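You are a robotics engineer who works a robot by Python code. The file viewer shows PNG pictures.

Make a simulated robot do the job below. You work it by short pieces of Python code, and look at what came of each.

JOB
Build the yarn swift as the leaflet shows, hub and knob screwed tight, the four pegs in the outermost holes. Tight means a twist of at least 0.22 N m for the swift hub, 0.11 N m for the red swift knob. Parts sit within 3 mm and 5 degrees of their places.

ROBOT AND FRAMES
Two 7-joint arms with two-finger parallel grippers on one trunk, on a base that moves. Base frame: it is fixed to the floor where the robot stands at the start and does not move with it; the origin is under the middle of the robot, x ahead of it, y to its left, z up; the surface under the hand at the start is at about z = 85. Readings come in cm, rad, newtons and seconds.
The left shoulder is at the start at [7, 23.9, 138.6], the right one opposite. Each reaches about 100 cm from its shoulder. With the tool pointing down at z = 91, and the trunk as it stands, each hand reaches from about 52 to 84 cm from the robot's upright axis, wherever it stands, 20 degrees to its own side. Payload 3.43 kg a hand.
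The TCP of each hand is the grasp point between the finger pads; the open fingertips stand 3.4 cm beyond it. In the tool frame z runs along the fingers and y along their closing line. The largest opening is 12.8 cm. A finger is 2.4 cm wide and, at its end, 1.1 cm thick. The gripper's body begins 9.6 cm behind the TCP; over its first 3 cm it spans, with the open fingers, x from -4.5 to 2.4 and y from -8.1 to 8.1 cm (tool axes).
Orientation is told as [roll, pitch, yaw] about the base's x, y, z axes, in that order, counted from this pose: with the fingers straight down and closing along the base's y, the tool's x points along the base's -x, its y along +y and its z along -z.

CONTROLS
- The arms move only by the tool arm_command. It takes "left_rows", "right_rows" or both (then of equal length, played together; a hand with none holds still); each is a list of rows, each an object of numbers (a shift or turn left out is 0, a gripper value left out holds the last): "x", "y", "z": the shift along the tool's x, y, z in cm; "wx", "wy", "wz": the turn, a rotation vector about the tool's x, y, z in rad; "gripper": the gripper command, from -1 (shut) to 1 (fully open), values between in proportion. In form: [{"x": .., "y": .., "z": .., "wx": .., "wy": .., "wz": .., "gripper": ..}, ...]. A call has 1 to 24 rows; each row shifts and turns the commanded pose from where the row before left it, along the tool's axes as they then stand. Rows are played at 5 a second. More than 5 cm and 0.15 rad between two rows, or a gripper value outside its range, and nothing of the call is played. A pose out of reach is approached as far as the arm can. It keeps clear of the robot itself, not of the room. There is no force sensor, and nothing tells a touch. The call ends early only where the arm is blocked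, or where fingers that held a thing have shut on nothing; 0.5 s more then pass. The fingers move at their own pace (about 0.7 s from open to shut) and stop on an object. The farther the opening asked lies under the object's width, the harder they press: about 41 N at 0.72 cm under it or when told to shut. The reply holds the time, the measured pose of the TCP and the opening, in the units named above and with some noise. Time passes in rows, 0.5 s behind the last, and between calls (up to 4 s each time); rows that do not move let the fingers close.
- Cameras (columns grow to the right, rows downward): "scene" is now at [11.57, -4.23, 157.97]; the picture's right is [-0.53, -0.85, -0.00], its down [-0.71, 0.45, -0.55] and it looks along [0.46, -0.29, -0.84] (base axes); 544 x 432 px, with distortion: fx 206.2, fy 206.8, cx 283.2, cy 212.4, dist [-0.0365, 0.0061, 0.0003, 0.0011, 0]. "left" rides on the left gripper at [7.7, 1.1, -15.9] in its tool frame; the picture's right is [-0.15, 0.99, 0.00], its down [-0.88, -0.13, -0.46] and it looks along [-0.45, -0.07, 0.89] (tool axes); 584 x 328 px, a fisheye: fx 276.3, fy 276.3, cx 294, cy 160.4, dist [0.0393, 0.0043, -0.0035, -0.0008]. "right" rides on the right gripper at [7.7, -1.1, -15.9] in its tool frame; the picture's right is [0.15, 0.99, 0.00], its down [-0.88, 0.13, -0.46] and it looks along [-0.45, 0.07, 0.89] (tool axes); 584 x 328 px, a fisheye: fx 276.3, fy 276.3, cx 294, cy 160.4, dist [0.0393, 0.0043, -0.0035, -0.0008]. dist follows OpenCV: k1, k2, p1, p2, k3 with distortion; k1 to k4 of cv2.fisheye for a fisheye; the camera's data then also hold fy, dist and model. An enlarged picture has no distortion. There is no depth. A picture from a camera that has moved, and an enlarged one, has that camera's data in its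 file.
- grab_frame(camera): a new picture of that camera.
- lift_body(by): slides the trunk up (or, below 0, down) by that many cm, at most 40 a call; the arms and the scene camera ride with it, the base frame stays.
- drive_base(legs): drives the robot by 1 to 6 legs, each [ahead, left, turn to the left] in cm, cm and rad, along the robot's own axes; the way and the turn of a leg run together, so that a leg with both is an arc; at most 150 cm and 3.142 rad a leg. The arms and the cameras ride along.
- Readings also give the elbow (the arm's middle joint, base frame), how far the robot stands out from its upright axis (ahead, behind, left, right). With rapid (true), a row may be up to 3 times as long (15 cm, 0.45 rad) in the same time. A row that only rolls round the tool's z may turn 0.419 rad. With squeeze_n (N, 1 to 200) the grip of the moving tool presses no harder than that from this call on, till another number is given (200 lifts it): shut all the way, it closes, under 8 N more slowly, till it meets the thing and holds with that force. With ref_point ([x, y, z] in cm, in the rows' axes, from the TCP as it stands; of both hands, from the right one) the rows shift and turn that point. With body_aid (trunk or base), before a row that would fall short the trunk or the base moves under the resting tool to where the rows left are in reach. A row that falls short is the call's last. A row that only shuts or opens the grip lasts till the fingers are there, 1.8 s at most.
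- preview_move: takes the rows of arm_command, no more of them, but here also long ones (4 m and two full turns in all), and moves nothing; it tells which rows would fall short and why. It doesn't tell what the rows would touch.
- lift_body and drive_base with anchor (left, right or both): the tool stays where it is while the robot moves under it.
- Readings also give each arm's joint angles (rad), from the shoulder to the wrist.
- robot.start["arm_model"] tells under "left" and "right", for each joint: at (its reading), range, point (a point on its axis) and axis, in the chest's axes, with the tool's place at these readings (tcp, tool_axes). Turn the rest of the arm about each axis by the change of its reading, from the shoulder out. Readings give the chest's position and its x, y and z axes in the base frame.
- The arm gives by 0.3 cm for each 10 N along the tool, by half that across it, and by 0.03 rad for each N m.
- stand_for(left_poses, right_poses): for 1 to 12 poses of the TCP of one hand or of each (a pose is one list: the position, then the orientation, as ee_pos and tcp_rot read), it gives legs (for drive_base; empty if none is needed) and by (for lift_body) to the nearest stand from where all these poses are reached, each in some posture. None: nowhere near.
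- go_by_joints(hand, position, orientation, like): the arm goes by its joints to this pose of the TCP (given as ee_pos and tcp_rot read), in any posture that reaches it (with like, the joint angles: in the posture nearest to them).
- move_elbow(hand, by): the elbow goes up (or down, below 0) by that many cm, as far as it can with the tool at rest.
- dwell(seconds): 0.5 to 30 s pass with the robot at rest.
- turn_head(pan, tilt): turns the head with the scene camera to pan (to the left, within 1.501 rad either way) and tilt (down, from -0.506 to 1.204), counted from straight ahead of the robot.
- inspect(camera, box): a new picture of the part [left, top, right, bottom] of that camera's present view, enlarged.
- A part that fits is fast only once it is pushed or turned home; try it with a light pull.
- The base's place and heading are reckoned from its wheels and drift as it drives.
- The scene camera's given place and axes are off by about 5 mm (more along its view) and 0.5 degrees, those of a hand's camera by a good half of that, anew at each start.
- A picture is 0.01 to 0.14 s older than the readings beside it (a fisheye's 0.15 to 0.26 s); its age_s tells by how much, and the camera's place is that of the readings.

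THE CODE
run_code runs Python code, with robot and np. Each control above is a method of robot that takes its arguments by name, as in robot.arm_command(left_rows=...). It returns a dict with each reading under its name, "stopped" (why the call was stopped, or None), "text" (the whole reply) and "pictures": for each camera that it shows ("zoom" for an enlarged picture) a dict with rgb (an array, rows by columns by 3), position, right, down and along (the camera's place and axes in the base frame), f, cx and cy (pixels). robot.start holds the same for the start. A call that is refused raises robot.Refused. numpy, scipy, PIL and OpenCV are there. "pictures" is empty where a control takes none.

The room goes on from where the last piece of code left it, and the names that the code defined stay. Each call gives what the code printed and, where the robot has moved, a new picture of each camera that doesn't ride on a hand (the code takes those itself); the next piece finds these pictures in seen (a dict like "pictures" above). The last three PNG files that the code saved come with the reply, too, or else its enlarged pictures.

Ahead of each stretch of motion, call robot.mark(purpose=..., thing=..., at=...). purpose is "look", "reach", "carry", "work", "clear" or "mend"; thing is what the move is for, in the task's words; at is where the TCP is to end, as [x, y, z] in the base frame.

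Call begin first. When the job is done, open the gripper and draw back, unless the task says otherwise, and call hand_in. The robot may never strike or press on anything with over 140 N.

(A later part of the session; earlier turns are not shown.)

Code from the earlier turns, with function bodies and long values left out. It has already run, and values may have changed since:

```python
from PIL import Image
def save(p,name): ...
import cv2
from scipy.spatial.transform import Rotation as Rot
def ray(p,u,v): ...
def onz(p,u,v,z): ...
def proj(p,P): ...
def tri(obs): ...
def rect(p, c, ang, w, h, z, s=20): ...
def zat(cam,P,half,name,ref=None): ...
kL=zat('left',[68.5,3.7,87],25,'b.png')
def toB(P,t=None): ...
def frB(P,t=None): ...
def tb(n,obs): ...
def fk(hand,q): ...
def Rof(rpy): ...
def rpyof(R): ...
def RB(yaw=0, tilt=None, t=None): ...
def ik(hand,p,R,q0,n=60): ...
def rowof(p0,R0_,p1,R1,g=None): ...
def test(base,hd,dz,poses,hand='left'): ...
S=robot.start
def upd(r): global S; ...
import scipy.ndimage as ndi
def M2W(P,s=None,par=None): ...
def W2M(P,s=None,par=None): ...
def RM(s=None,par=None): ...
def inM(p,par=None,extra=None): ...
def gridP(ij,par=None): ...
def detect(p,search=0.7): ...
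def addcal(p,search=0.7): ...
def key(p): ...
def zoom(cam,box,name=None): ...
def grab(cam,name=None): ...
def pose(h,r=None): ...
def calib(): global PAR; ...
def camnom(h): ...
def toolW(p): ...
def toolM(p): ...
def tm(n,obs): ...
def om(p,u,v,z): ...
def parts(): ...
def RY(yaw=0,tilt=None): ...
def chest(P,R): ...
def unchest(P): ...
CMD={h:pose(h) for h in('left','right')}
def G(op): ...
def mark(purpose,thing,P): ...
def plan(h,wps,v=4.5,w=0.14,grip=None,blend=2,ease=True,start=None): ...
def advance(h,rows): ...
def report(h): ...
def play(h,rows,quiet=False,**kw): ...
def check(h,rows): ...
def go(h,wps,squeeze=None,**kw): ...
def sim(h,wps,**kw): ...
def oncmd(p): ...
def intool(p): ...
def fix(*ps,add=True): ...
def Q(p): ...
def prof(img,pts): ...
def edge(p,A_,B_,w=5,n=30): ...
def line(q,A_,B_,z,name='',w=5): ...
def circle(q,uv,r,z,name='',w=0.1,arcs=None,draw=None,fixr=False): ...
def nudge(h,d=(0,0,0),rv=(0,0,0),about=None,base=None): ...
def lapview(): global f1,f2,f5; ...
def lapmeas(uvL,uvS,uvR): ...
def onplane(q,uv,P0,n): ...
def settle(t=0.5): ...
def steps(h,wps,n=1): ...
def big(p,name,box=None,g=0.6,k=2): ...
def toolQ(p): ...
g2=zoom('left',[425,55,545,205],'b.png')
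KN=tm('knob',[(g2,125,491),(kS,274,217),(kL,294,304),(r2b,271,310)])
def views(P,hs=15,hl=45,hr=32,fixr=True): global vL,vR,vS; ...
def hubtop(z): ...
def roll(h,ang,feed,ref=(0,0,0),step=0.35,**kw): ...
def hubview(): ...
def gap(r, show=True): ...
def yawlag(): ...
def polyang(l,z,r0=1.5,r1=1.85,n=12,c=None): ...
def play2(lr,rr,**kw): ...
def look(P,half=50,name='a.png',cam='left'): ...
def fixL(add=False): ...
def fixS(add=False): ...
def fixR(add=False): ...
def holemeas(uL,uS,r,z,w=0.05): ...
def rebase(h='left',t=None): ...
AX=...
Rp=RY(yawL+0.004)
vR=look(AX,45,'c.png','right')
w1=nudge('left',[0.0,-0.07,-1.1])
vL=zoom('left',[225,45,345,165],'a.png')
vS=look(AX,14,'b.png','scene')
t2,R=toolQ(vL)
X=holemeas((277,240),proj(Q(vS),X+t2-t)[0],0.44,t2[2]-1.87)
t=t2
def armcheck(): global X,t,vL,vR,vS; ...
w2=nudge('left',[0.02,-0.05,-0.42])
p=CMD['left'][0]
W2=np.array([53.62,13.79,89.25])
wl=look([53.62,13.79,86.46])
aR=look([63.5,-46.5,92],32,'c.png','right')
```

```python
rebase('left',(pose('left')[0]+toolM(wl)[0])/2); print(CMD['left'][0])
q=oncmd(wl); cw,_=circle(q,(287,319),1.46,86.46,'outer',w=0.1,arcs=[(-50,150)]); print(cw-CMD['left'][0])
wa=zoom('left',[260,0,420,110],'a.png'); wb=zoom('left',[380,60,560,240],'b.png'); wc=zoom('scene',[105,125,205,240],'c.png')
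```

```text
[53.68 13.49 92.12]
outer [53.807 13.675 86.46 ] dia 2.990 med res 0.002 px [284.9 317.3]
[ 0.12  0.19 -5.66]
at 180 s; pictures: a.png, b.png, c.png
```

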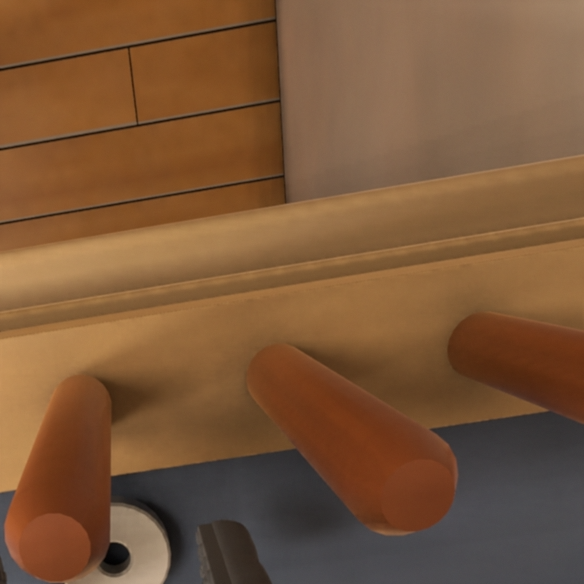

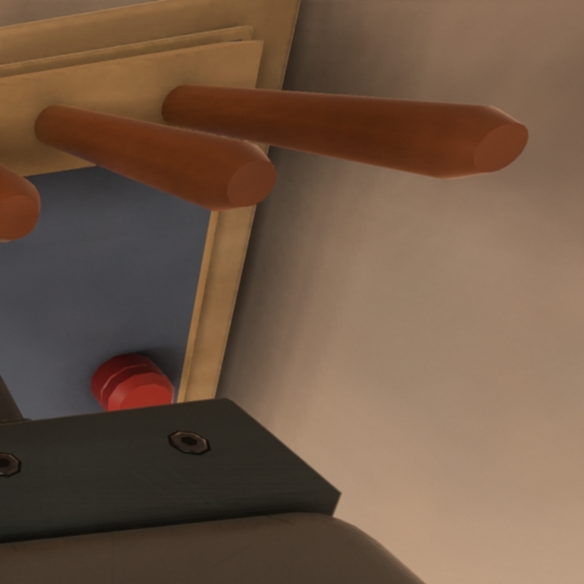

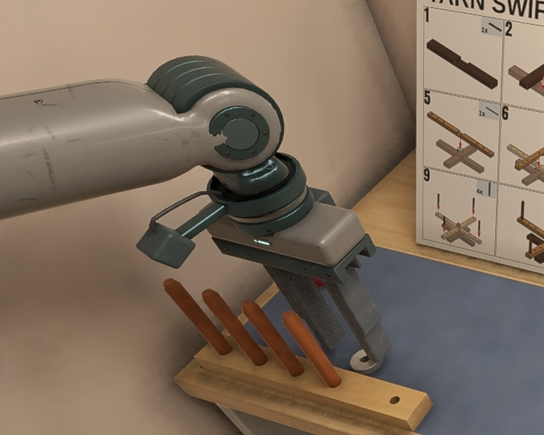

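```python
print('wall',om(wa,276,5,0),om(wa,285,200,0),'table edge',om(wb,262,195,84.7),om(wb,216,395,84.7))
_,_,pts,ax=fk('left',S['left_joint angles']); pts=unchest(pts); pT=pose('left')[0]
def dist_line(p,uv,A_,B_):
    o,d=ray(Q(p),*uv); n=np.cross(d,B_-A_); n/=np.linalg.norm(n); return round(float((o-A_)@n),2)
print('ring',[dist_line(wc,u,pT,pT+[0,0,1]) for u in((207,196),(306,176))],'forearm',[dist_line(wc,u,pts[4],pts[5]) for u in((0,92),(0,218),(100,81),(110,193),(150,84),(170,178))])
def dist_pt(p,uv,P): o,d=ray(Q(p),*uv); return round(float(np.linalg.norm(np.cross(P-o,d))),2)
print('wrist',[dist_pt(wc,u,pT+[0,0,23.6]) for u in((158,70),(200,55),(250,83),(283,135),(260,163))])
a2=look(AX,14,None,'scene')
with np.printoptions(precision=3):
    _,uS=circle(Q(a2),proj(Q(a2),AX)[0],0.3,94.34,'tip S',w=0.12)
    AX=tm('axle tip',[(a2,*uS),(aR,280,403)])
w1=nudge('left',[0.12,0.19,-2.9]); p=w1[0]
mark('reach','second washer',p)
rows,_=plan('left',[w1],v=1.2)
play('left',rows+[{},{'gripper':-1},{}],squeeze_n=14)
tgt=np.array([AX[0]+0.1,AX[1],AX[2]+0.55+3.6]); Rw2=RY(0)
mark('carry','second washer',[AX[0],AX[1],96.1])
go('left',[(p+[0.3,0,3.5],Rw2),([57,5,99],Rw2),([60,-15,101],Rw2),(tgt+[-0.2,2,2.3],Rw2),(tgt+[0,0,1],Rw2),(tgt,Rw2)],v=3.5,blend=1.5)
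settle()
fixL(True); fixS(); fixR()
vL=zoom('left',[240,85,340,175],'a.png'); vS=look(AX+[0,0,.5],14,'b.png','scene'); vR=look(AX,30,'c.png','right')
```

```text
wall [28.08 34.37  0.  ] [45.67 34.27  0.  ] table edge [54.5  32.95 84.7 ] [65.25 32.86 84.7 ]
ring [-3.59, 3.43] forearm [-3.71, 3.6, -3.42, 3.7, -2.72, 3.67]
wrist [4.1, 4.07, 3.38, 4.49, 4.41]
tip S [ 63.454 -46.491  94.34 ] dia 0.603 med res 0.004 px [269.6 220. ]
axle tip [ 63.504 -46.495  94.318] [0.02, 0.02]
left t 182.9 pos [53.94 13.82 89.29] meas-cmd [0.14 0.14 0.07] mrad [ 0.   4.  -4.2] open 2.88 q [ 1.78  1.71 -2.13  1.87  1.44 -1.25  0.37] elbow [ 23.04  22.3  124.16]
left t 188.4 pos [ 63.71 -46.31  98.4 ] meas-cmd [ 0.11  0.18 -0.07] mrad [ 0.   4.  -4.2] open 2.88 q [ 1.72  0.4  -1.9   1.82  1.64 -1.28  1.57] elbow [ 59.95 -14.18 131.63]
fix left [31, 35, 15] [-0.04 -0.06 -0.03] [ 0.34  0.18 -2.45]
fix scene [123] [0.   0.01 0.02] [-0.07  0.08 -0.25]
fix right [63, 43] [-0.04 -0.09  0.01] [ 0.16 -1.44  0.38]
at 189 s; pictures: scene, a.png, b.png, c.png
```

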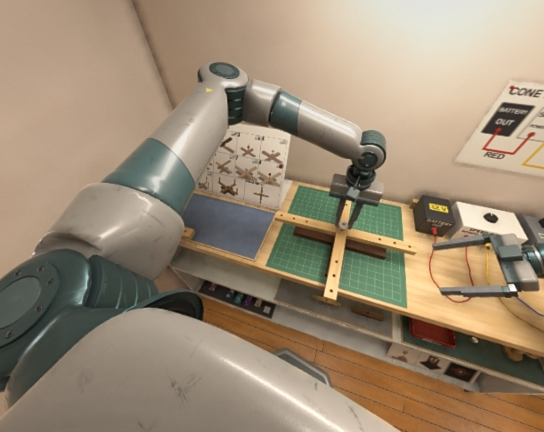

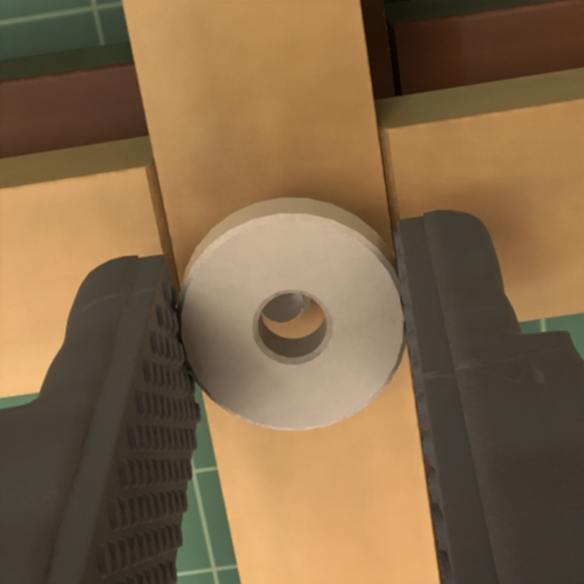

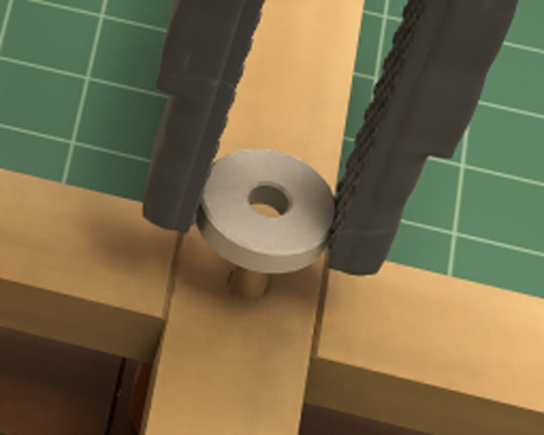

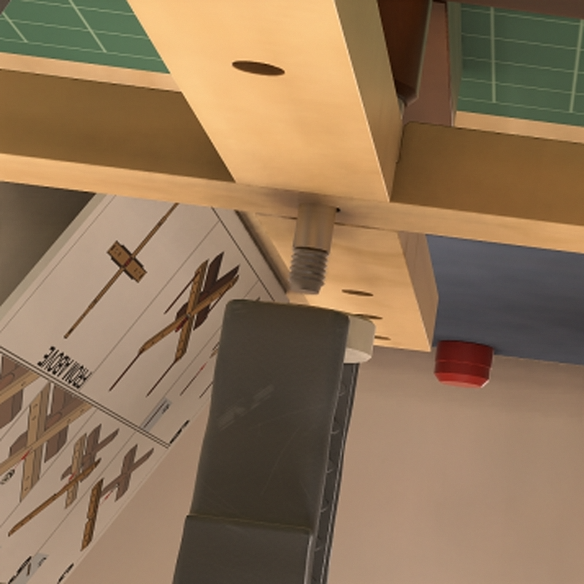

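```python
X=holemeas((292,326),(269,199),0.5,95.6)
with np.printoptions(precision=3):
    co,_=circle(Q(vL),(292,324),1.45,X[2]-0.05,'outer L',w=0.06,arcs=[(-60,60),(120,240)])
    ca,_=circle(Q(vL),proj(Q(vL),AX)[0],0.3,AX[2],'axle tip L',w=0.07,arcs=[(-60,60)],fixr=True)
t=toolQ(vL)[0]; d=((AX-X)+(ca-co))/2; print(t,AX-X,ca-co)
assert np.linalg.norm(((AX-X)-(ca-co))[:2])<0.15
rebase('left',t)
w1=nudge('left',[d[0],d[1],-0.25]); w2=nudge('left',[0,0,-1.05],base=w1)
mark('carry','second washer',[AX[0],AX[1],96.1])
play('left',steps('left',[w1,w1,w2],[2,1,4]))
vL=zoom('left',[240,85,340,175],'a.png'); vS=look(AX,14,'b.png','scene'); fixL(); t2=toolQ(vL)[0]; print(t2,'washer bottom',X[2]-0.8+t2[2]-t[2])
```

```text
L [ 63.451 -46.282  95.6  ] dia 0.982 med res 0.009 px [291.6 329.4]
S [ 63.29  -46.294  95.6  ] dia 0.883 med res 0.004 px [268.  200.9]
hole [ 63.585 -46.318  95.254] [0.01, 0.01]
to axle [-0.081 -0.177 -0.936]
outer L [ 63.546 -46.295  95.204] dia 3.038 med res 0.003 px [292. 325.]
axle tip L [ 63.523 -46.458  94.318] dia 0.600 med res 0.002 px [280.4 301.2]
[ 63.53 -46.27  98.5 ] [-0.08 -0.18 -0.94] [-0.02 -0.16 -0.89]
left t 190.8 pos [ 63.62 -46.7   97.1 ] meas-cmd [ 0.15 -0.26 -0.1 ] mrad [ 0.   2.  -4.2] open 2.88 q [ 1.7   0.39 -1.9   1.81  1.62 -1.27  1.57] elbow [ 60.23 -14.37 130.8 ]
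fix left [35, 34, 15] [ 0.14  0.08 -0.17] [-0.13  0.83 -0.1 ]
[ 63.57 -46.43  97.25] washer bottom 93.21087543050709
at 191 s; pictures: scene, a.png, b.png
```

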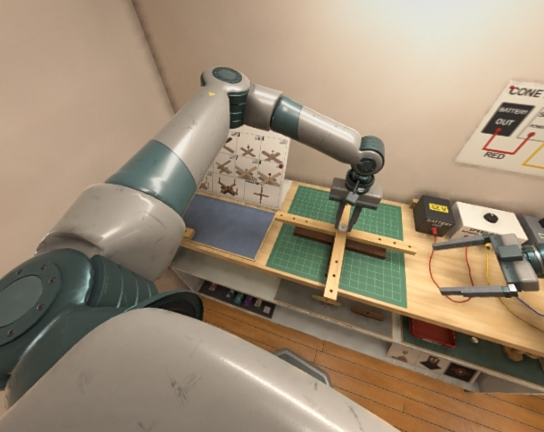

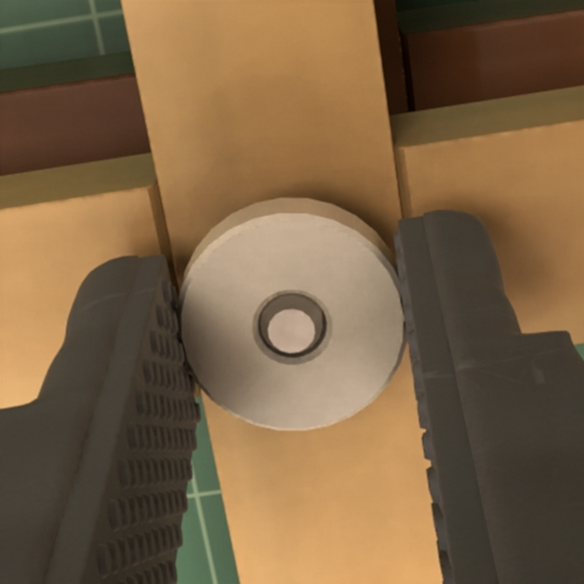

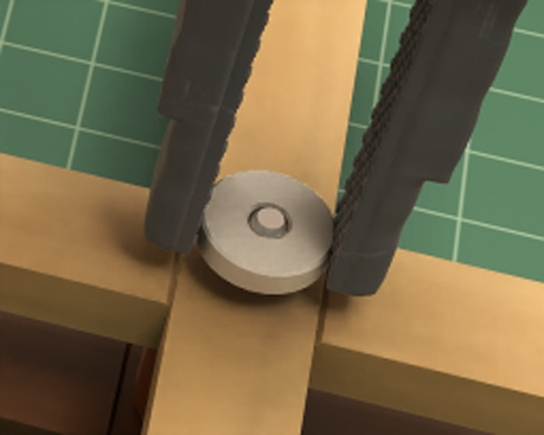

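```python
rebase('left',t2)
w2=nudge('left',[-0.02,0,-0.93])
mark('carry','second washer',w2[0])
play('left',steps('left',[w2],3),quiet=True)
mark('clear','second washer',w2[0]+[0,0,4])
play('left',[{'gripper':G(4.8)}])
from scipy.optimize import differential_evolution
def polyfit(q,c,z,r0,r1,n=12,dc=0.4,arcs=((0,360),),name=None):
    th=np.radians(np.concatenate([np.arange(a,b,1.) for a,b in arcs]))
    img=cv2.GaussianBlur(q['rgb'].astype(np.float32),(0,0),0.8); g=np.sqrt(sum(cv2.Sobel(img[...,k],cv2.CV_32F,1,0)**2+cv2.Sobel(img[...,k],cv2.CV_32F,0,1)**2 for k in range(3)))
    def pts(x):
        cx,cy,R_,ph=x; r=R_*np.cos(np.pi/n)/np.cos((th-ph)%(2*np.pi/n)-np.pi/n)
        return proj(q,np.c_[cx+r*np.cos(th),cy+r*np.sin(th),np.full(len(th),z)])
    def score(x): uv=pts(x); return -np.sqrt(np.minimum(ndi.map_coordinates(g,[uv[:,1],uv[:,0]],order=1),40)).mean()
    s=differential_evolution(score,[(c[0]-dc,c[0]+dc),(c[1]-dc,c[1]+dc),(r0,r1),(0,2*np.pi/n)],seed=0,tol=1e-4,popsize=30)
    if name:
        im=cv2.resize(q['rgb'],None,fx=2,fy=2,interpolation=cv2.INTER_CUBIC)
        for u,v in pts(s.x)[::3]: cv2.circle(im,(int(round(2*u+.5)),int(round(2*v+.5))),1,(0,255,255),-1)
        u,v=(2*pts(s.x).mean(0)).astype(int); Image.fromarray(im).crop((u-280,v-280,u+280,v+280)).save(name)
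    with np.printoptions(precision=3): print('poly',s.x[:3],'vertex phase',round(float(np.degrees(s.x[3])),1),round(s.fun,2))
    return s.x
polyfit(Q(kL),KN,87.88,1.1,1.45,name='a.png'); polyfit(Q(g2),KN,87.88,1.1,1.45,name='b.png')
vL=zoom('left',[240,85,340,175],'c.png')
```

```text
left t 192.5 pos [ 63.47 -46.5   96.25] meas-cmd [-0.07 -0.07 -0.07] mrad [ 2.   4.  -6.2] open 4.8 q [ 1.69  0.39 -1.91  1.81  1.61 -1.26  1.58] elbow [ 60.36 -14.18 130.25]
poly [62.516 27.33   1.222] vertex phase 17.6 -5.81
poly [62.541 27.374  1.267] vertex phase 13.1 -6.06
at 193 s; pictures: scene, a.png, b.png, c.png
```

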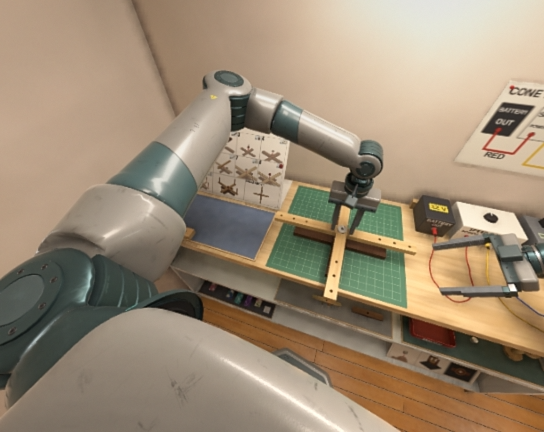

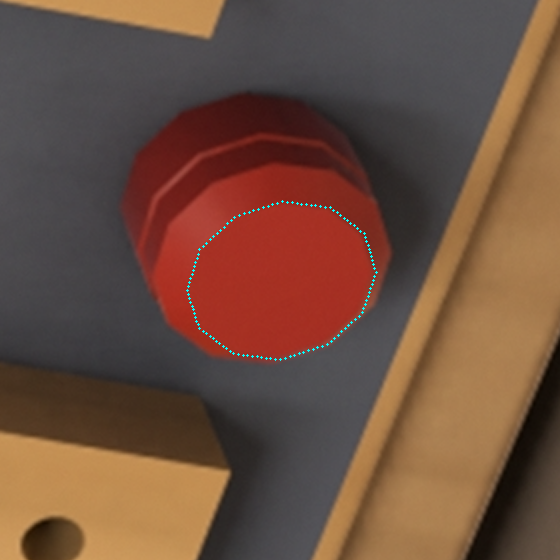

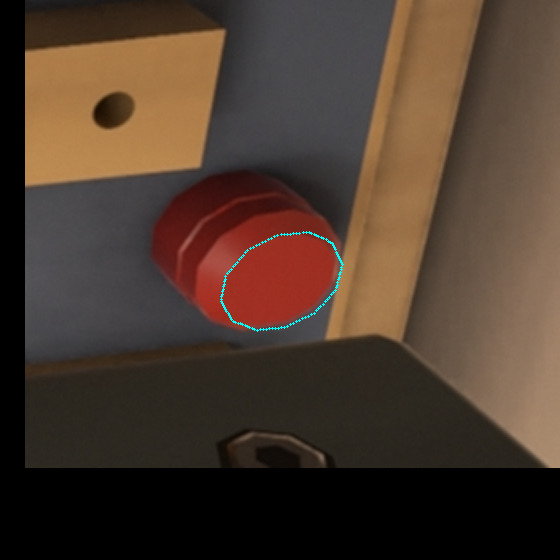

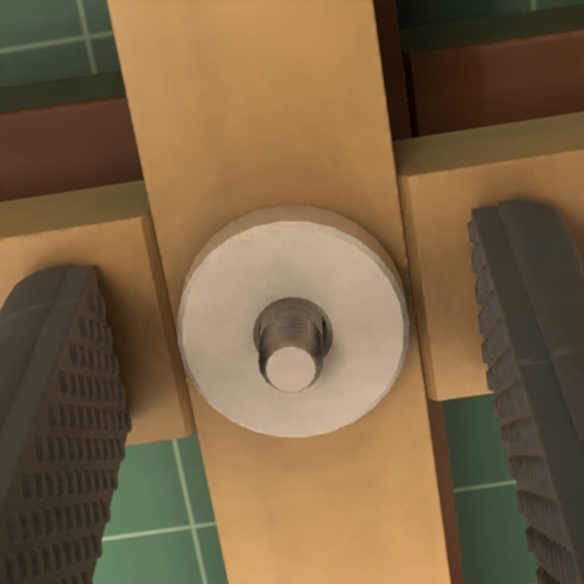

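```python
p=CMD['left'][0]; KG=np.array([62.5,27.25,89.35]); Rk=RY(np.pi/2+0.015)
wps=[(p+[0,0,3.5],None),([63,-30,100.5],RY(0.4)),([62.6,8,98],Rk),(KG+[0,-3,6.5],Rk),(KG+[0,0,3.2],Rk)]
sim('left',wps,v=4)
mark('reach','red swift knob',KG)
go('left',wps,v=4,grip=G(5.0)); settle()
kl=look([62.5,27.3,87.5])
fixS(); fixR(); aS=zoom('scene',[115,120,215,235],'b.png'); aR=look([63.5,-46.5,93],32,'c.png','right'); a2=look(AX,14,None,'scene')
```

```text
21 rows every row is in reach [ 1.8   1.52 -2.13  1.26  1.69 -1.26  1.49] 0.0 elbow [ 30.78  20.9  126.01]
left t 198.1 pos [62.54 27.22 92.57] meas-cmd [ 0.04 -0.03  0.02] mrad [ 0.9  5.  -1. ] open 5.09 q [ 1.66  1.52 -1.97  1.26  1.67 -1.28  1.49] elbow [ 30.45  20.92 125.72]
fix scene [123] [0.   0.02 0.01] [-0.06 -0.03 -0.22]
fix right [63, 42] [ 0.06 -0.11 -0.06] [0.21 0.81 0.  ]
at 199 s; pictures: scene, a.png, b.png, c.png
```

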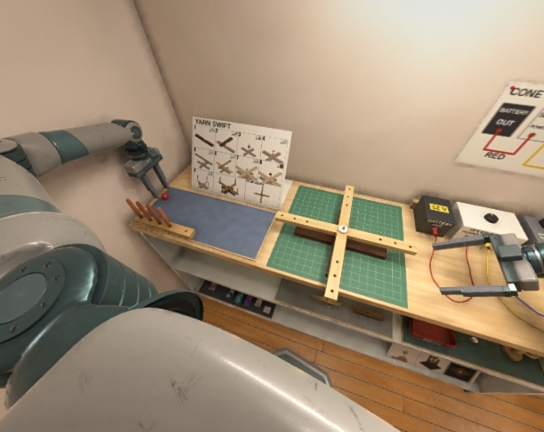

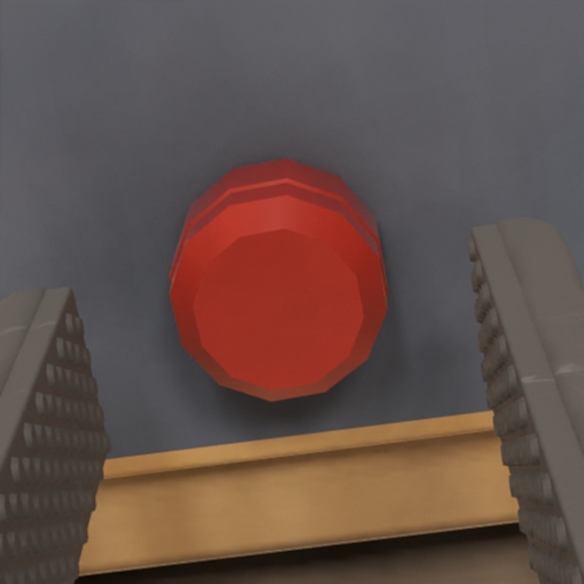

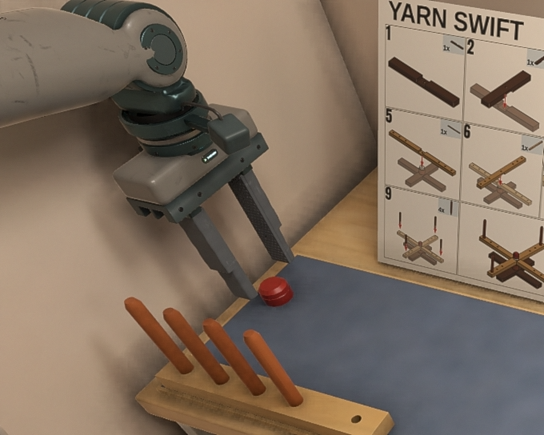

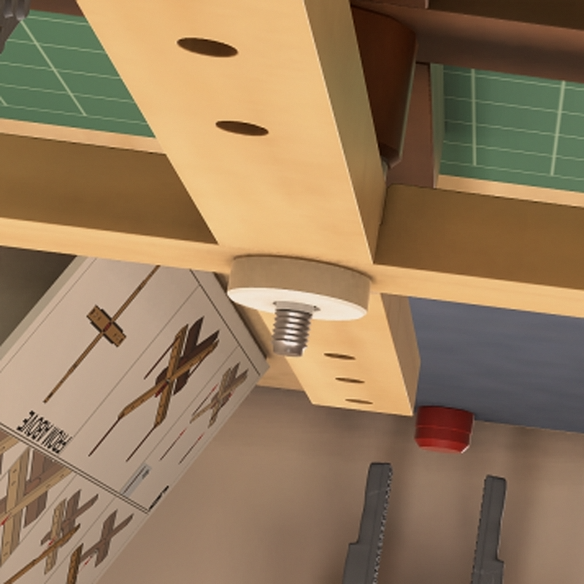

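```python
with np.printoptions(precision=3):
    _,uS=circle(Q(a2),proj(Q(a2),AX)[0],0.3,94.34,'tip S',w=0.1)
    AX=tm('axle tip',[(a2,*uS),(aR,288,355.5)])
rebase('left',(pose('left')[0]+toolM(kl)[0])/2); print(CMD['left'][0])
q=oncmd(kl); x=polyfit(q,onz(q,278,308,87.88),87.88,1.15,1.35,dc=0.2)
g=np.array([x[0],x[1],89.35]); assert np.linalg.norm(g[:2]-CMD['left'][0][:2])<0.6
mark('reach','red swift knob',g)
rows,_=plan('left',[(g,Rk)],v=1.2)
play('left',rows+[{},{'gripper':-1},{}],squeeze_n=14)
k0=zoom('left',[235,95,345,195])
Rk2=RY(1.3); tgt=np.array([AX[0]+0.05,AX[1],89.35+AX[2]+0.55-85.65])
mark('carry','red swift knob',tgt-[0,0,0.8])
go('left',[(g+[0,-0.3,3.5],Rk),([62.6,16,99],Rk),([63,-15,101],Rk2),(tgt+[0,2,2.3],Rk2),(tgt+[0,0,1],Rk2),(tgt,Rk2)],v=3.8,blend=1.5)
settle()
fixL(True); fixS(); fixR()
vL=zoom('left',[235,95,345,195],'a.png'); vS=look(AX+[0,0,.5],14,'b.png','scene'); vR=look(AX,25,'c.png','right')
```

```text
tip S [ 63.405 -46.48   94.34 ] dia 0.606 med res 0.005 px [270. 219.]
axle tip [ 63.43  -46.481  94.336] [0.02, 0.02]
[62.58 27.21 92.59]
poly [62.653 27.286  1.201] vertex phase 17.7 -5.94
left t 202.1 pos [62.61 27.26 89.28] meas-cmd [-0.04 -0.03 -0.07] mrad [-2.1  6.  -3. ] open 3.0 q [ 1.58  1.49 -1.99  1.23  1.72 -1.19  1.47] elbow [ 31.79  20.06 125.27]
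left t 208.0 pos [ 63.25 -46.62  98.56] meas-cmd [-0.23 -0.13 -0.03] mrad [-1.   0.3 -4.2] open 3.0 q [ 1.65  0.41 -1.79  1.83  1.59 -1.37  2.88] elbow [ 60.02 -13.51 128.88]
fix left [17, 53, 17] [-0.01  0.01 -0.11] [-1.22 -0.98  0.13]
fix scene [126] [0.   0.01 0.02] [-0.07  0.07 -0.27]
fix right [63, 42] [-0.12 -0.18 -0.02] [-0.75  0.25  1.29]
at 209 s; pictures: scene, a.png, b.png, c.png
```

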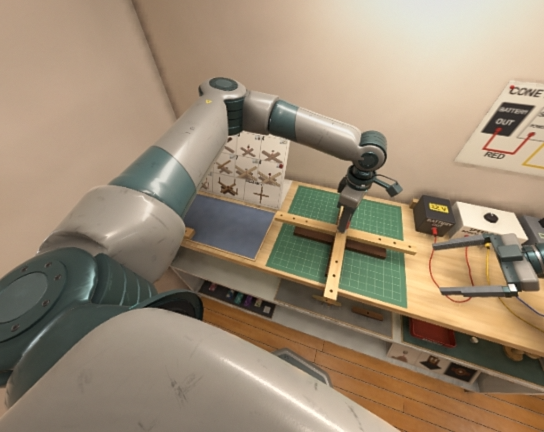

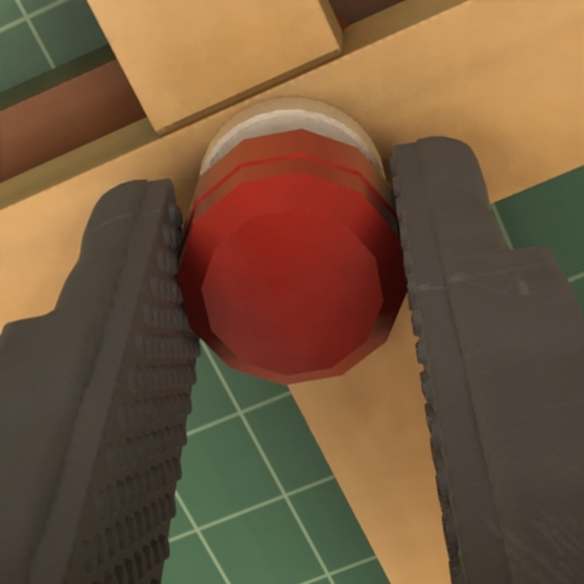

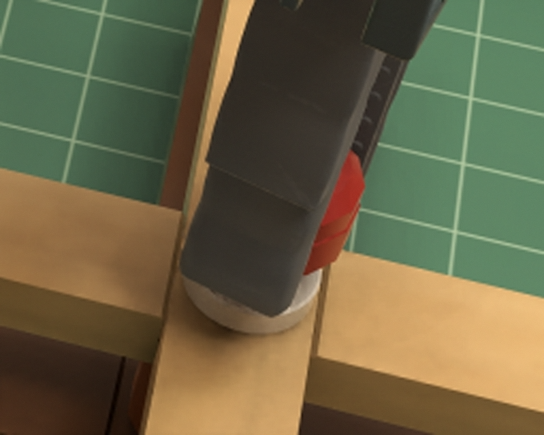

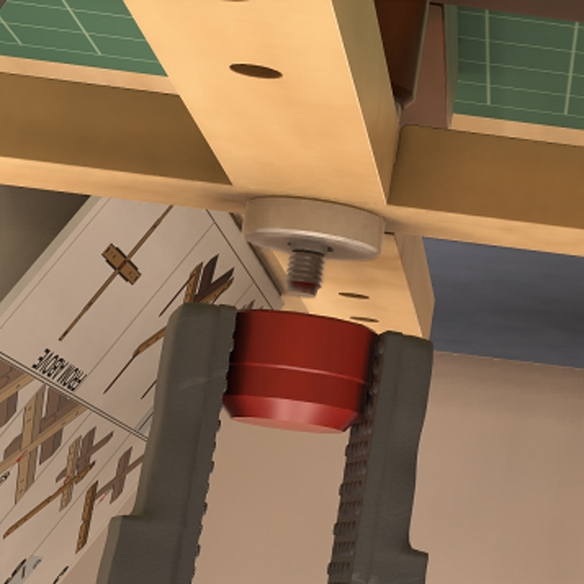

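```python
q=Q(vL); x=polyfit(q,onz(q,293,289,97.1),97.1,1.15,1.3,dc=0.2,name='a.png')
u=proj(q,[x[0],x[1],97.1])[0]
with np.printoptions(precision=3):
    KX=tm('knob top',[(vL,*u),(vR,288,425)]); print(AX-KX)
    print('axle in R',onplane(Q(vR),(302,296),AX,np.array([0,1,0])), 'knob bottom near',onplane(Q(vR),(305,314),KX-[0,1.55,0],np.array([0,1,0])))
    circle(q,proj(q,[AX[0],AX[1],93.23])[0],1.5,93.23,'washer',w=0.08,arcs=[(200,320)],fixr=True)
    print('S silhouette',[dist_line(vS,u,AX,AX+[0,0,1]) for u in((364,188),(345,246))])
t,R=toolQ(vL); print(t,R.T@(KX-t),Rot.from_matrix(R@Rk2.T).as_rotvec()*1000)
big(vR,'b.png',(200,180,420,450),0.8,4)
```

```text
poly [ 63.341 -46.528   1.203] vertex phase 1.3 -5.73
knob top [ 63.322 -46.531  97.11 ] [0.02, 0.02]
[ 0.108  0.05  -2.775]
axle in R [ 63.44  -46.481  94.353] knob bottom near [ 63.148 -48.081  94.941]
washer [ 63.448 -46.43   93.23 ] dia 3.000 med res 0.004 px [291.1 202.6]
S silhouette [1.63, 1.69]
[ 63.32 -46.55  98.53] [-0.02  0.    1.42] [ 0.33  0.05 -4.79]
at 209 s; pictures: a.png, b.png
```

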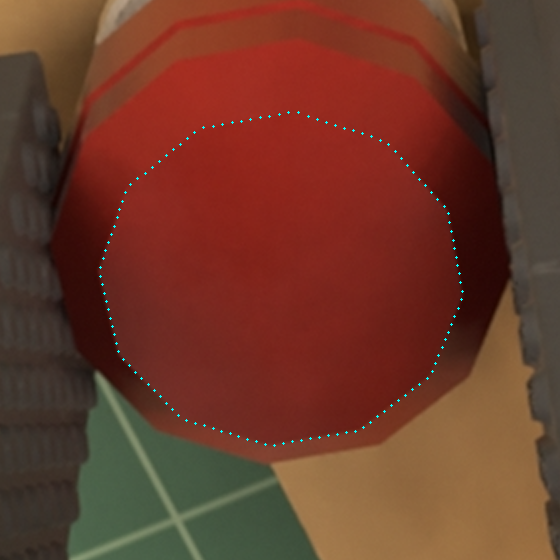

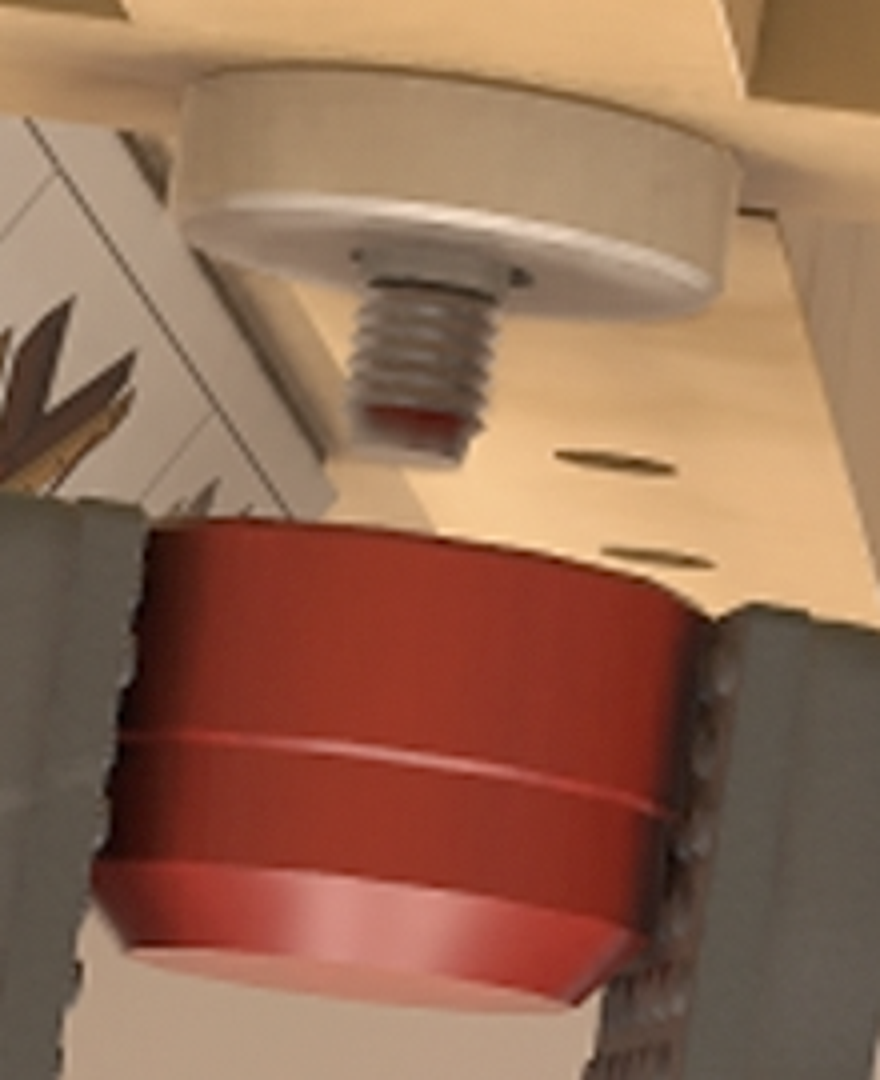

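```python
rebase('left',t); tK0=t
w1=nudge('left',[0.09,0.05,-0.3]); w2=nudge('left',[0,0,-0.65],base=w1)
mark('carry','red swift knob',w2[0])
play('left',steps('left',[w1,w1,w2],[2,1,4])+[{},{}])
boxR=[float(x) for x in np.r_[proj(inM(grab('right')),AX)[0]-25,proj(inM(grab('right')),AX)[0]+25]]
def knobview():
    global vL,vR,vS,t
    fixL(); fixR()
    vL=zoom('left',[235,95,345,195],'a.png'); vR=zoom('right',boxR); big(vR,'c.png',(170,150,450,450),0.8,3)
    t,R=toolQ(vL); print('tool',t,t-CMD['left'][0],Rot.from_matrix(R@CMD['left'][1].T).as_rotvec()*1000)
    return polyfit(intool(vL),[0,0],1.42,1.15,1.3,dc=0.3)
knobview()
```

```text
left t 210.4 pos [ 63.51 -46.44  97.4 ] meas-cmd [ 0.09  0.06 -0.18] mrad [ 0.   0.  -4.2] open 3.0 q [ 1.63  0.42 -1.8   1.82  1.57 -1.36  2.88] elbow [ 60.08 -13.55 128.44]
fix left [20, 52, 14] [-0.04  0.05 -0.01] [ 0.44 -0.95  1.45]
fix right [64, 43] [-0.12 -0.18 -0.03] [-0.74  0.21  1.24]
tool [ 63.45 -46.45  97.52] [ 0.04  0.05 -0.06] [ 1.48  0.09 -4.77]
poly [-0.02  -0.016  1.202] vertex phase 13.1 -5.67
at 210 s; pictures: scene, a.png, c.png
```

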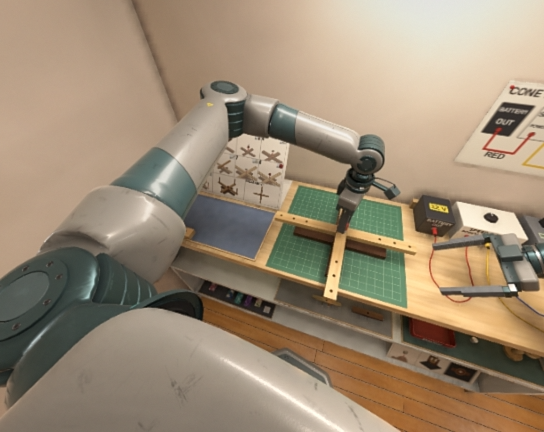

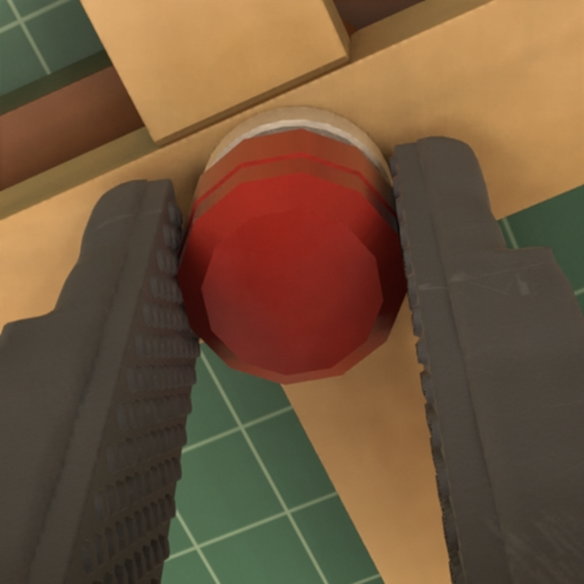

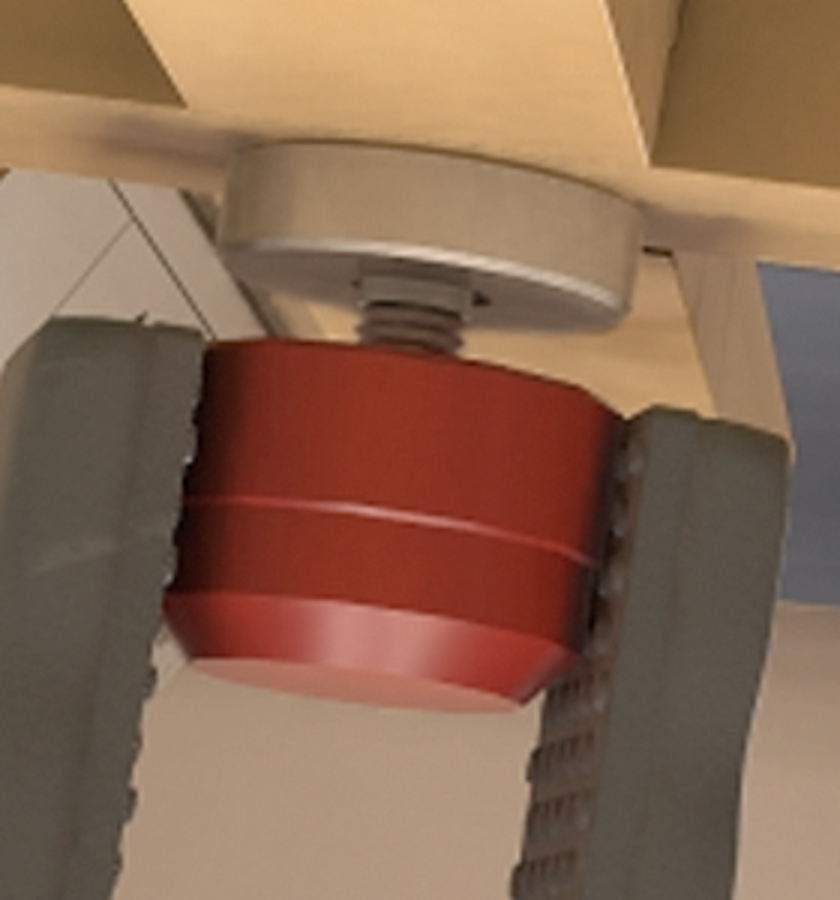

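```python
def knobz():
    q=Q(vR); c=AX-1.55*np.r_[(AX-q['position'])[:2]/np.linalg.norm((AX-q['position'])[:2]),0]
    zs=np.arange(94.1,95.25,0.004); tot=0
    for da in np.linspace(-0.3,0.3,13): tot=tot+prof(q['rgb'],proj(q,np.c_[np.full(len(zs),c[0]+da),np.full(len(zs),c[1]),zs])).sum(1)
    r=ndi.gaussian_filter1d(tot,4)-ndi.gaussian_filter1d(tot,14)
    rd=np.minimum(tot-np.roll(tot,18),tot-np.roll(tot,-18)); rd[:18]=rd[-18:]=0; k=ndi.gaussian_filter1d(rd,3).argmax()
    print('knob groove z %.3f'%zs[k]); return zs[k]
kz0=knobz(); rebase('left',t)
mark('work','red swift knob',t-[0,0,0.5])
play('left',[{'z':0.1}],quiet=True)
roll('left',5.76,0.11,step=0.36); settle()
knobview(); knobz()
```

```text
knob groove z 95.084
left t 214.8 pos [ 63.35 -46.46  97.42] meas-cmd [-0.1  -0.01  0.11] mrad [ 0.5  2.2 -8.4] open 3.0 q [ 1.62  0.41 -1.79  1.82  1.57 -1.36 -2.89] elbow [ 60.15 -13.38 127.88]
fix left [17, 47, 15] [-0.14 -0.11 -0.04] [-0.06  0.98 -0.75]
fix right [64, 42] [-0.12 -0.18 -0.02] [-0.65  0.27  1.27]
tool [ 63.46 -46.46  97.41] [ 0.01 -0.01  0.09] [ 2.49  1.11 -8.17]
poly [-0.022 -0.017  1.203] vertex phase 12.5 -5.9
knob groove z 94.952
at 215 s; pictures: scene, a.png, c.png
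```

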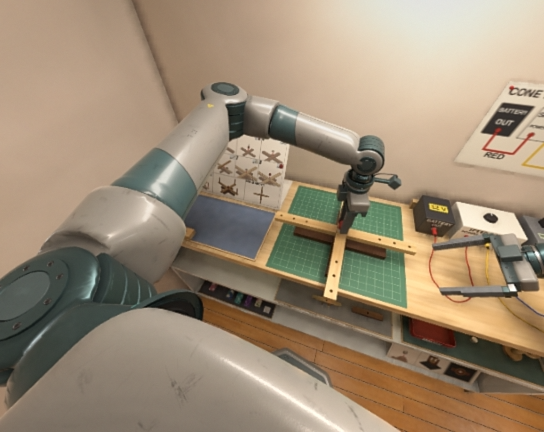

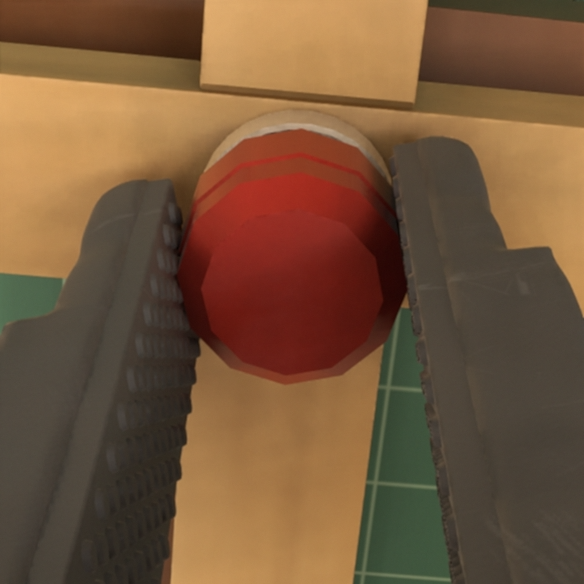

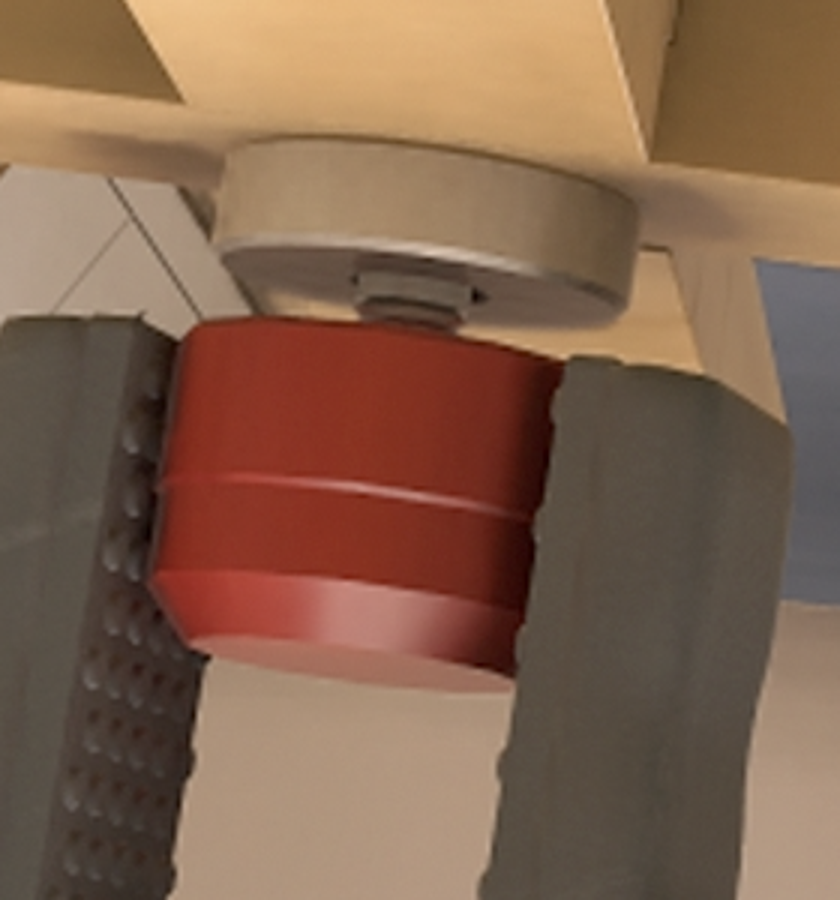

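```python
def regrip(back,dz=0.0,sq=14,op=4.3):
    play('left',[{'gripper':G(op)}],quiet=True)
    roll('left',-back,dz,step=0.41)
    play('left',[{'gripper':-1},{}],quiet=True,squeeze_n=sq)
mark('work','red swift knob',CMD['left'][0]-[0,0,0.3])
kz=94.97
for i in range(2):
    regrip(5.76,-0.12 if i==0 else -0.03)
    roll('left',5.76,0.11,step=0.38)
    knobview(); k=knobz()
    if not 0.07<kz-k<0.16: break
    kz=k
```

```text
left t 220.1 pos [ 63.35 -46.55  97.34] meas-cmd [-0.1  -0.11 -0.09] mrad [ 2.4 -2.7 -2.2] open 4.31 q [ 1.64  0.41 -1.8   1.82  1.57 -1.36  2.88] elbow [ 60.08 -13.27 128.36]
left t 225.8 pos [ 63.38 -46.34  97.13] meas-cmd [-0.07  0.11 -0.19] mrad [ 5.1  0.3 -4.4] open 3.15 q [ 1.64  0.41 -1.81  1.82  1.57 -1.35 -2.88] elbow [ 59.9  -13.73 128.37]
fix left [17, 46, 15] [-0.17 -0.02 -0.01] [ -0.36   6.15 -12.01]
fix right [63, 42] [-0.13 -0.17 -0.02] [-0.66  0.35  1.33]
tool [ 63.49 -46.37  97.27] [ 0.04  0.08 -0.06] [ 6.34 -0.07  8.1 ]
poly [-0.067 -0.021  1.206] vertex phase 13.0 -5.94
knob groove z 94.852
left t 230.5 pos [ 63.56 -46.45  97.23] meas-cmd [ 0.11 -0.01 -0.12] mrad [ 3.8  6.2 -3.2] open 4.3 q [ 1.63  0.41 -1.8   1.81  1.57 -1.36  2.87] elbow [ 60.14 -13.44 128.22]
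left t 236.3 pos [ 63.48 -46.42  97.11] meas-cmd [ 0.02  0.02 -0.13] mrad [ 0.   0.  -8.4] open 3.05 q [ 1.64  0.42 -1.81  1.82  1.57 -1.35 -2.88] elbow [ 60.15 -13.04 128.12]
fix left [18, 46, 15] [-0.08 -0.02 -0.13] [ 2.17  5.85 -9.61]
fix right [64, 42] [-0.13 -0.18 -0.02] [-0.58  0.19  1.43]
tool [ 63.49 -46.44  97.17] [ 0.03  0.   -0.07] [-0.25  0.26  2.66]
poly [-0.121 -0.017  1.204] vertex phase 13.3 -5.89
knob groove z 94.740
at 236 s; pictures: scene, a.png, c.png
```

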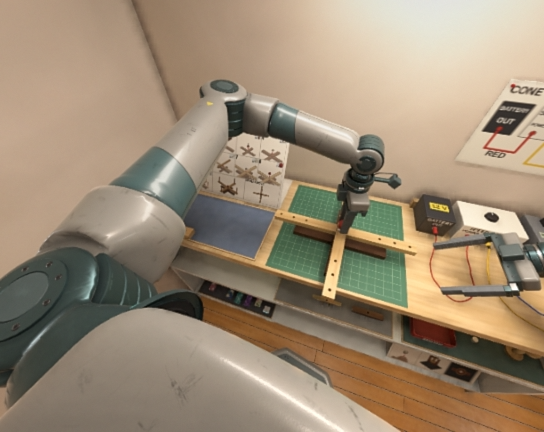

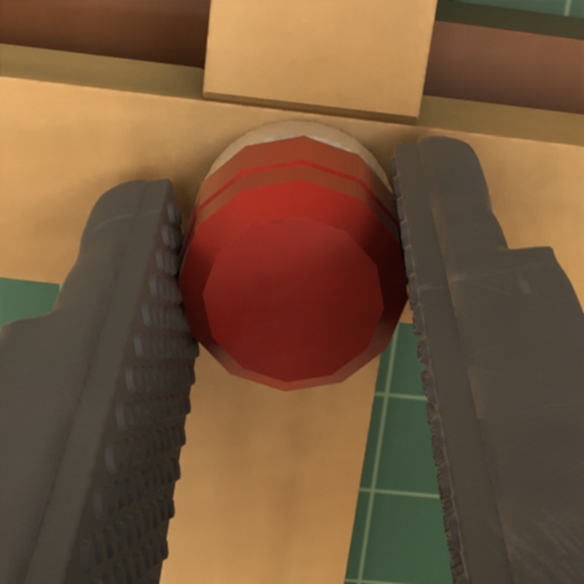

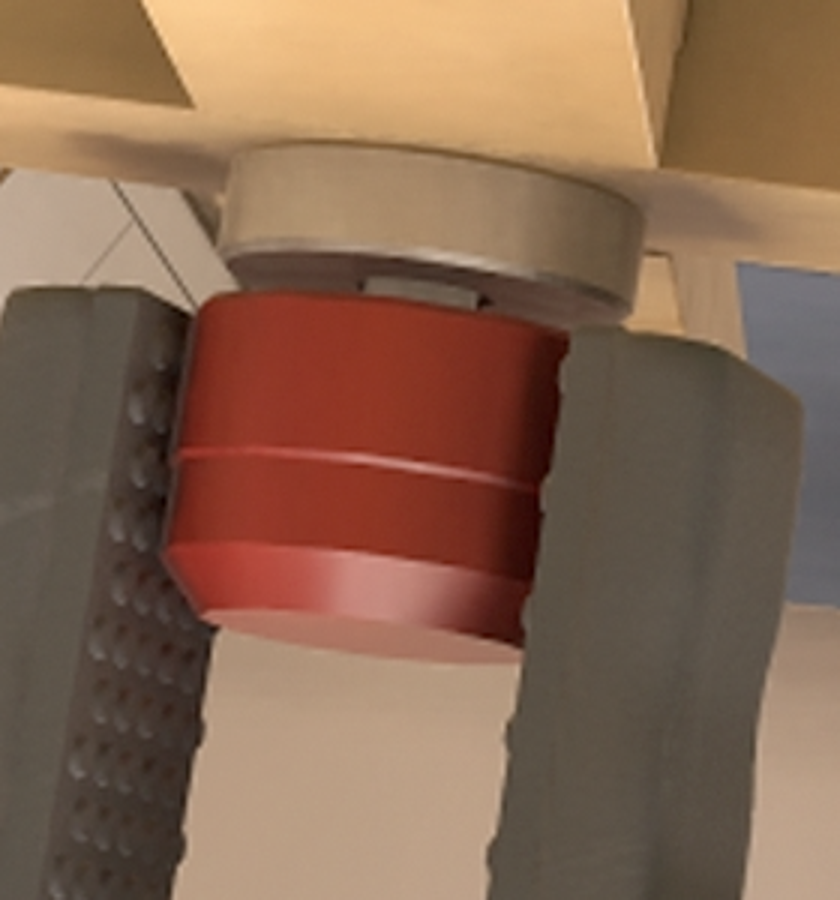

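```python
def yaws():
    fixS(); s=zoom('scene',[270,180,430,305],'b.png'); q=Q(s); out=[]
    for z,r0,r1,hw in((86.88,12,15.6,2.0),):
        im=rect(q,AX,-np.pi/2,50,50,z,14)
    return s
mark('work','red swift knob',CMD['left'][0]-[0,0,0.15])
play('left',[{'gripper':G(4.3)},{'x':-0.08}],quiet=True)
roll('left',-5.76,-0.03,step=0.41)
play('left',[{'gripper':-1},{}],quiet=True,squeeze_n=14)
x0=polyfit(intool(zoom('left',[235,95,345,195])),[0,0],1.42,1.15,1.3,dc=0.3)
roll('left',5.76,0.11,step=0.34,ref=(round(x0[0],2),0,0))
knobview(); knobz(); s0=yaws()
```

```text
left t 241.0 pos [ 63.36 -46.35  97.02] meas-cmd [-0.07  0.02 -0.25] mrad [ 2.9 -0.8 -7.2] open 4.26 q [ 1.62  0.42 -1.8   1.83  1.56 -1.36  2.88] elbow [ 60.07 -13.28 127.99]
poly [-0.069 -0.023  1.209] vertex phase 13.8 -5.73
left t 246.5 pos [ 63.48 -46.21  96.91] meas-cmd [ 0.01  0.16 -0.25] mrad [ 7.8 -2.1 -3.4] open 3.03 q [ 1.64  0.41 -1.81  1.82  1.58 -1.36 -2.88] elbow [ 59.91 -13.29 128.27]
fix left [16, 46, 13] [-0.04  0.11 -0.03] [ 0.51  5.49 -9.52]
fix right [60, 44] [-0.13 -0.2  -0.04] [-0.45 -0.03  1.32]
tool [ 63.57 -46.25  96.96] [ 0.1   0.12 -0.2 ] [ 8.4  -1.26  5.03]
poly [-0.078 -0.033  1.214] vertex phase 13.5 -5.9
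knob groove z 94.644
fix scene [123] [0.01 0.02 0.02] [-0.1   0.03 -0.18]
at 247 s; pictures: scene, a.png, c.png, b.png
```

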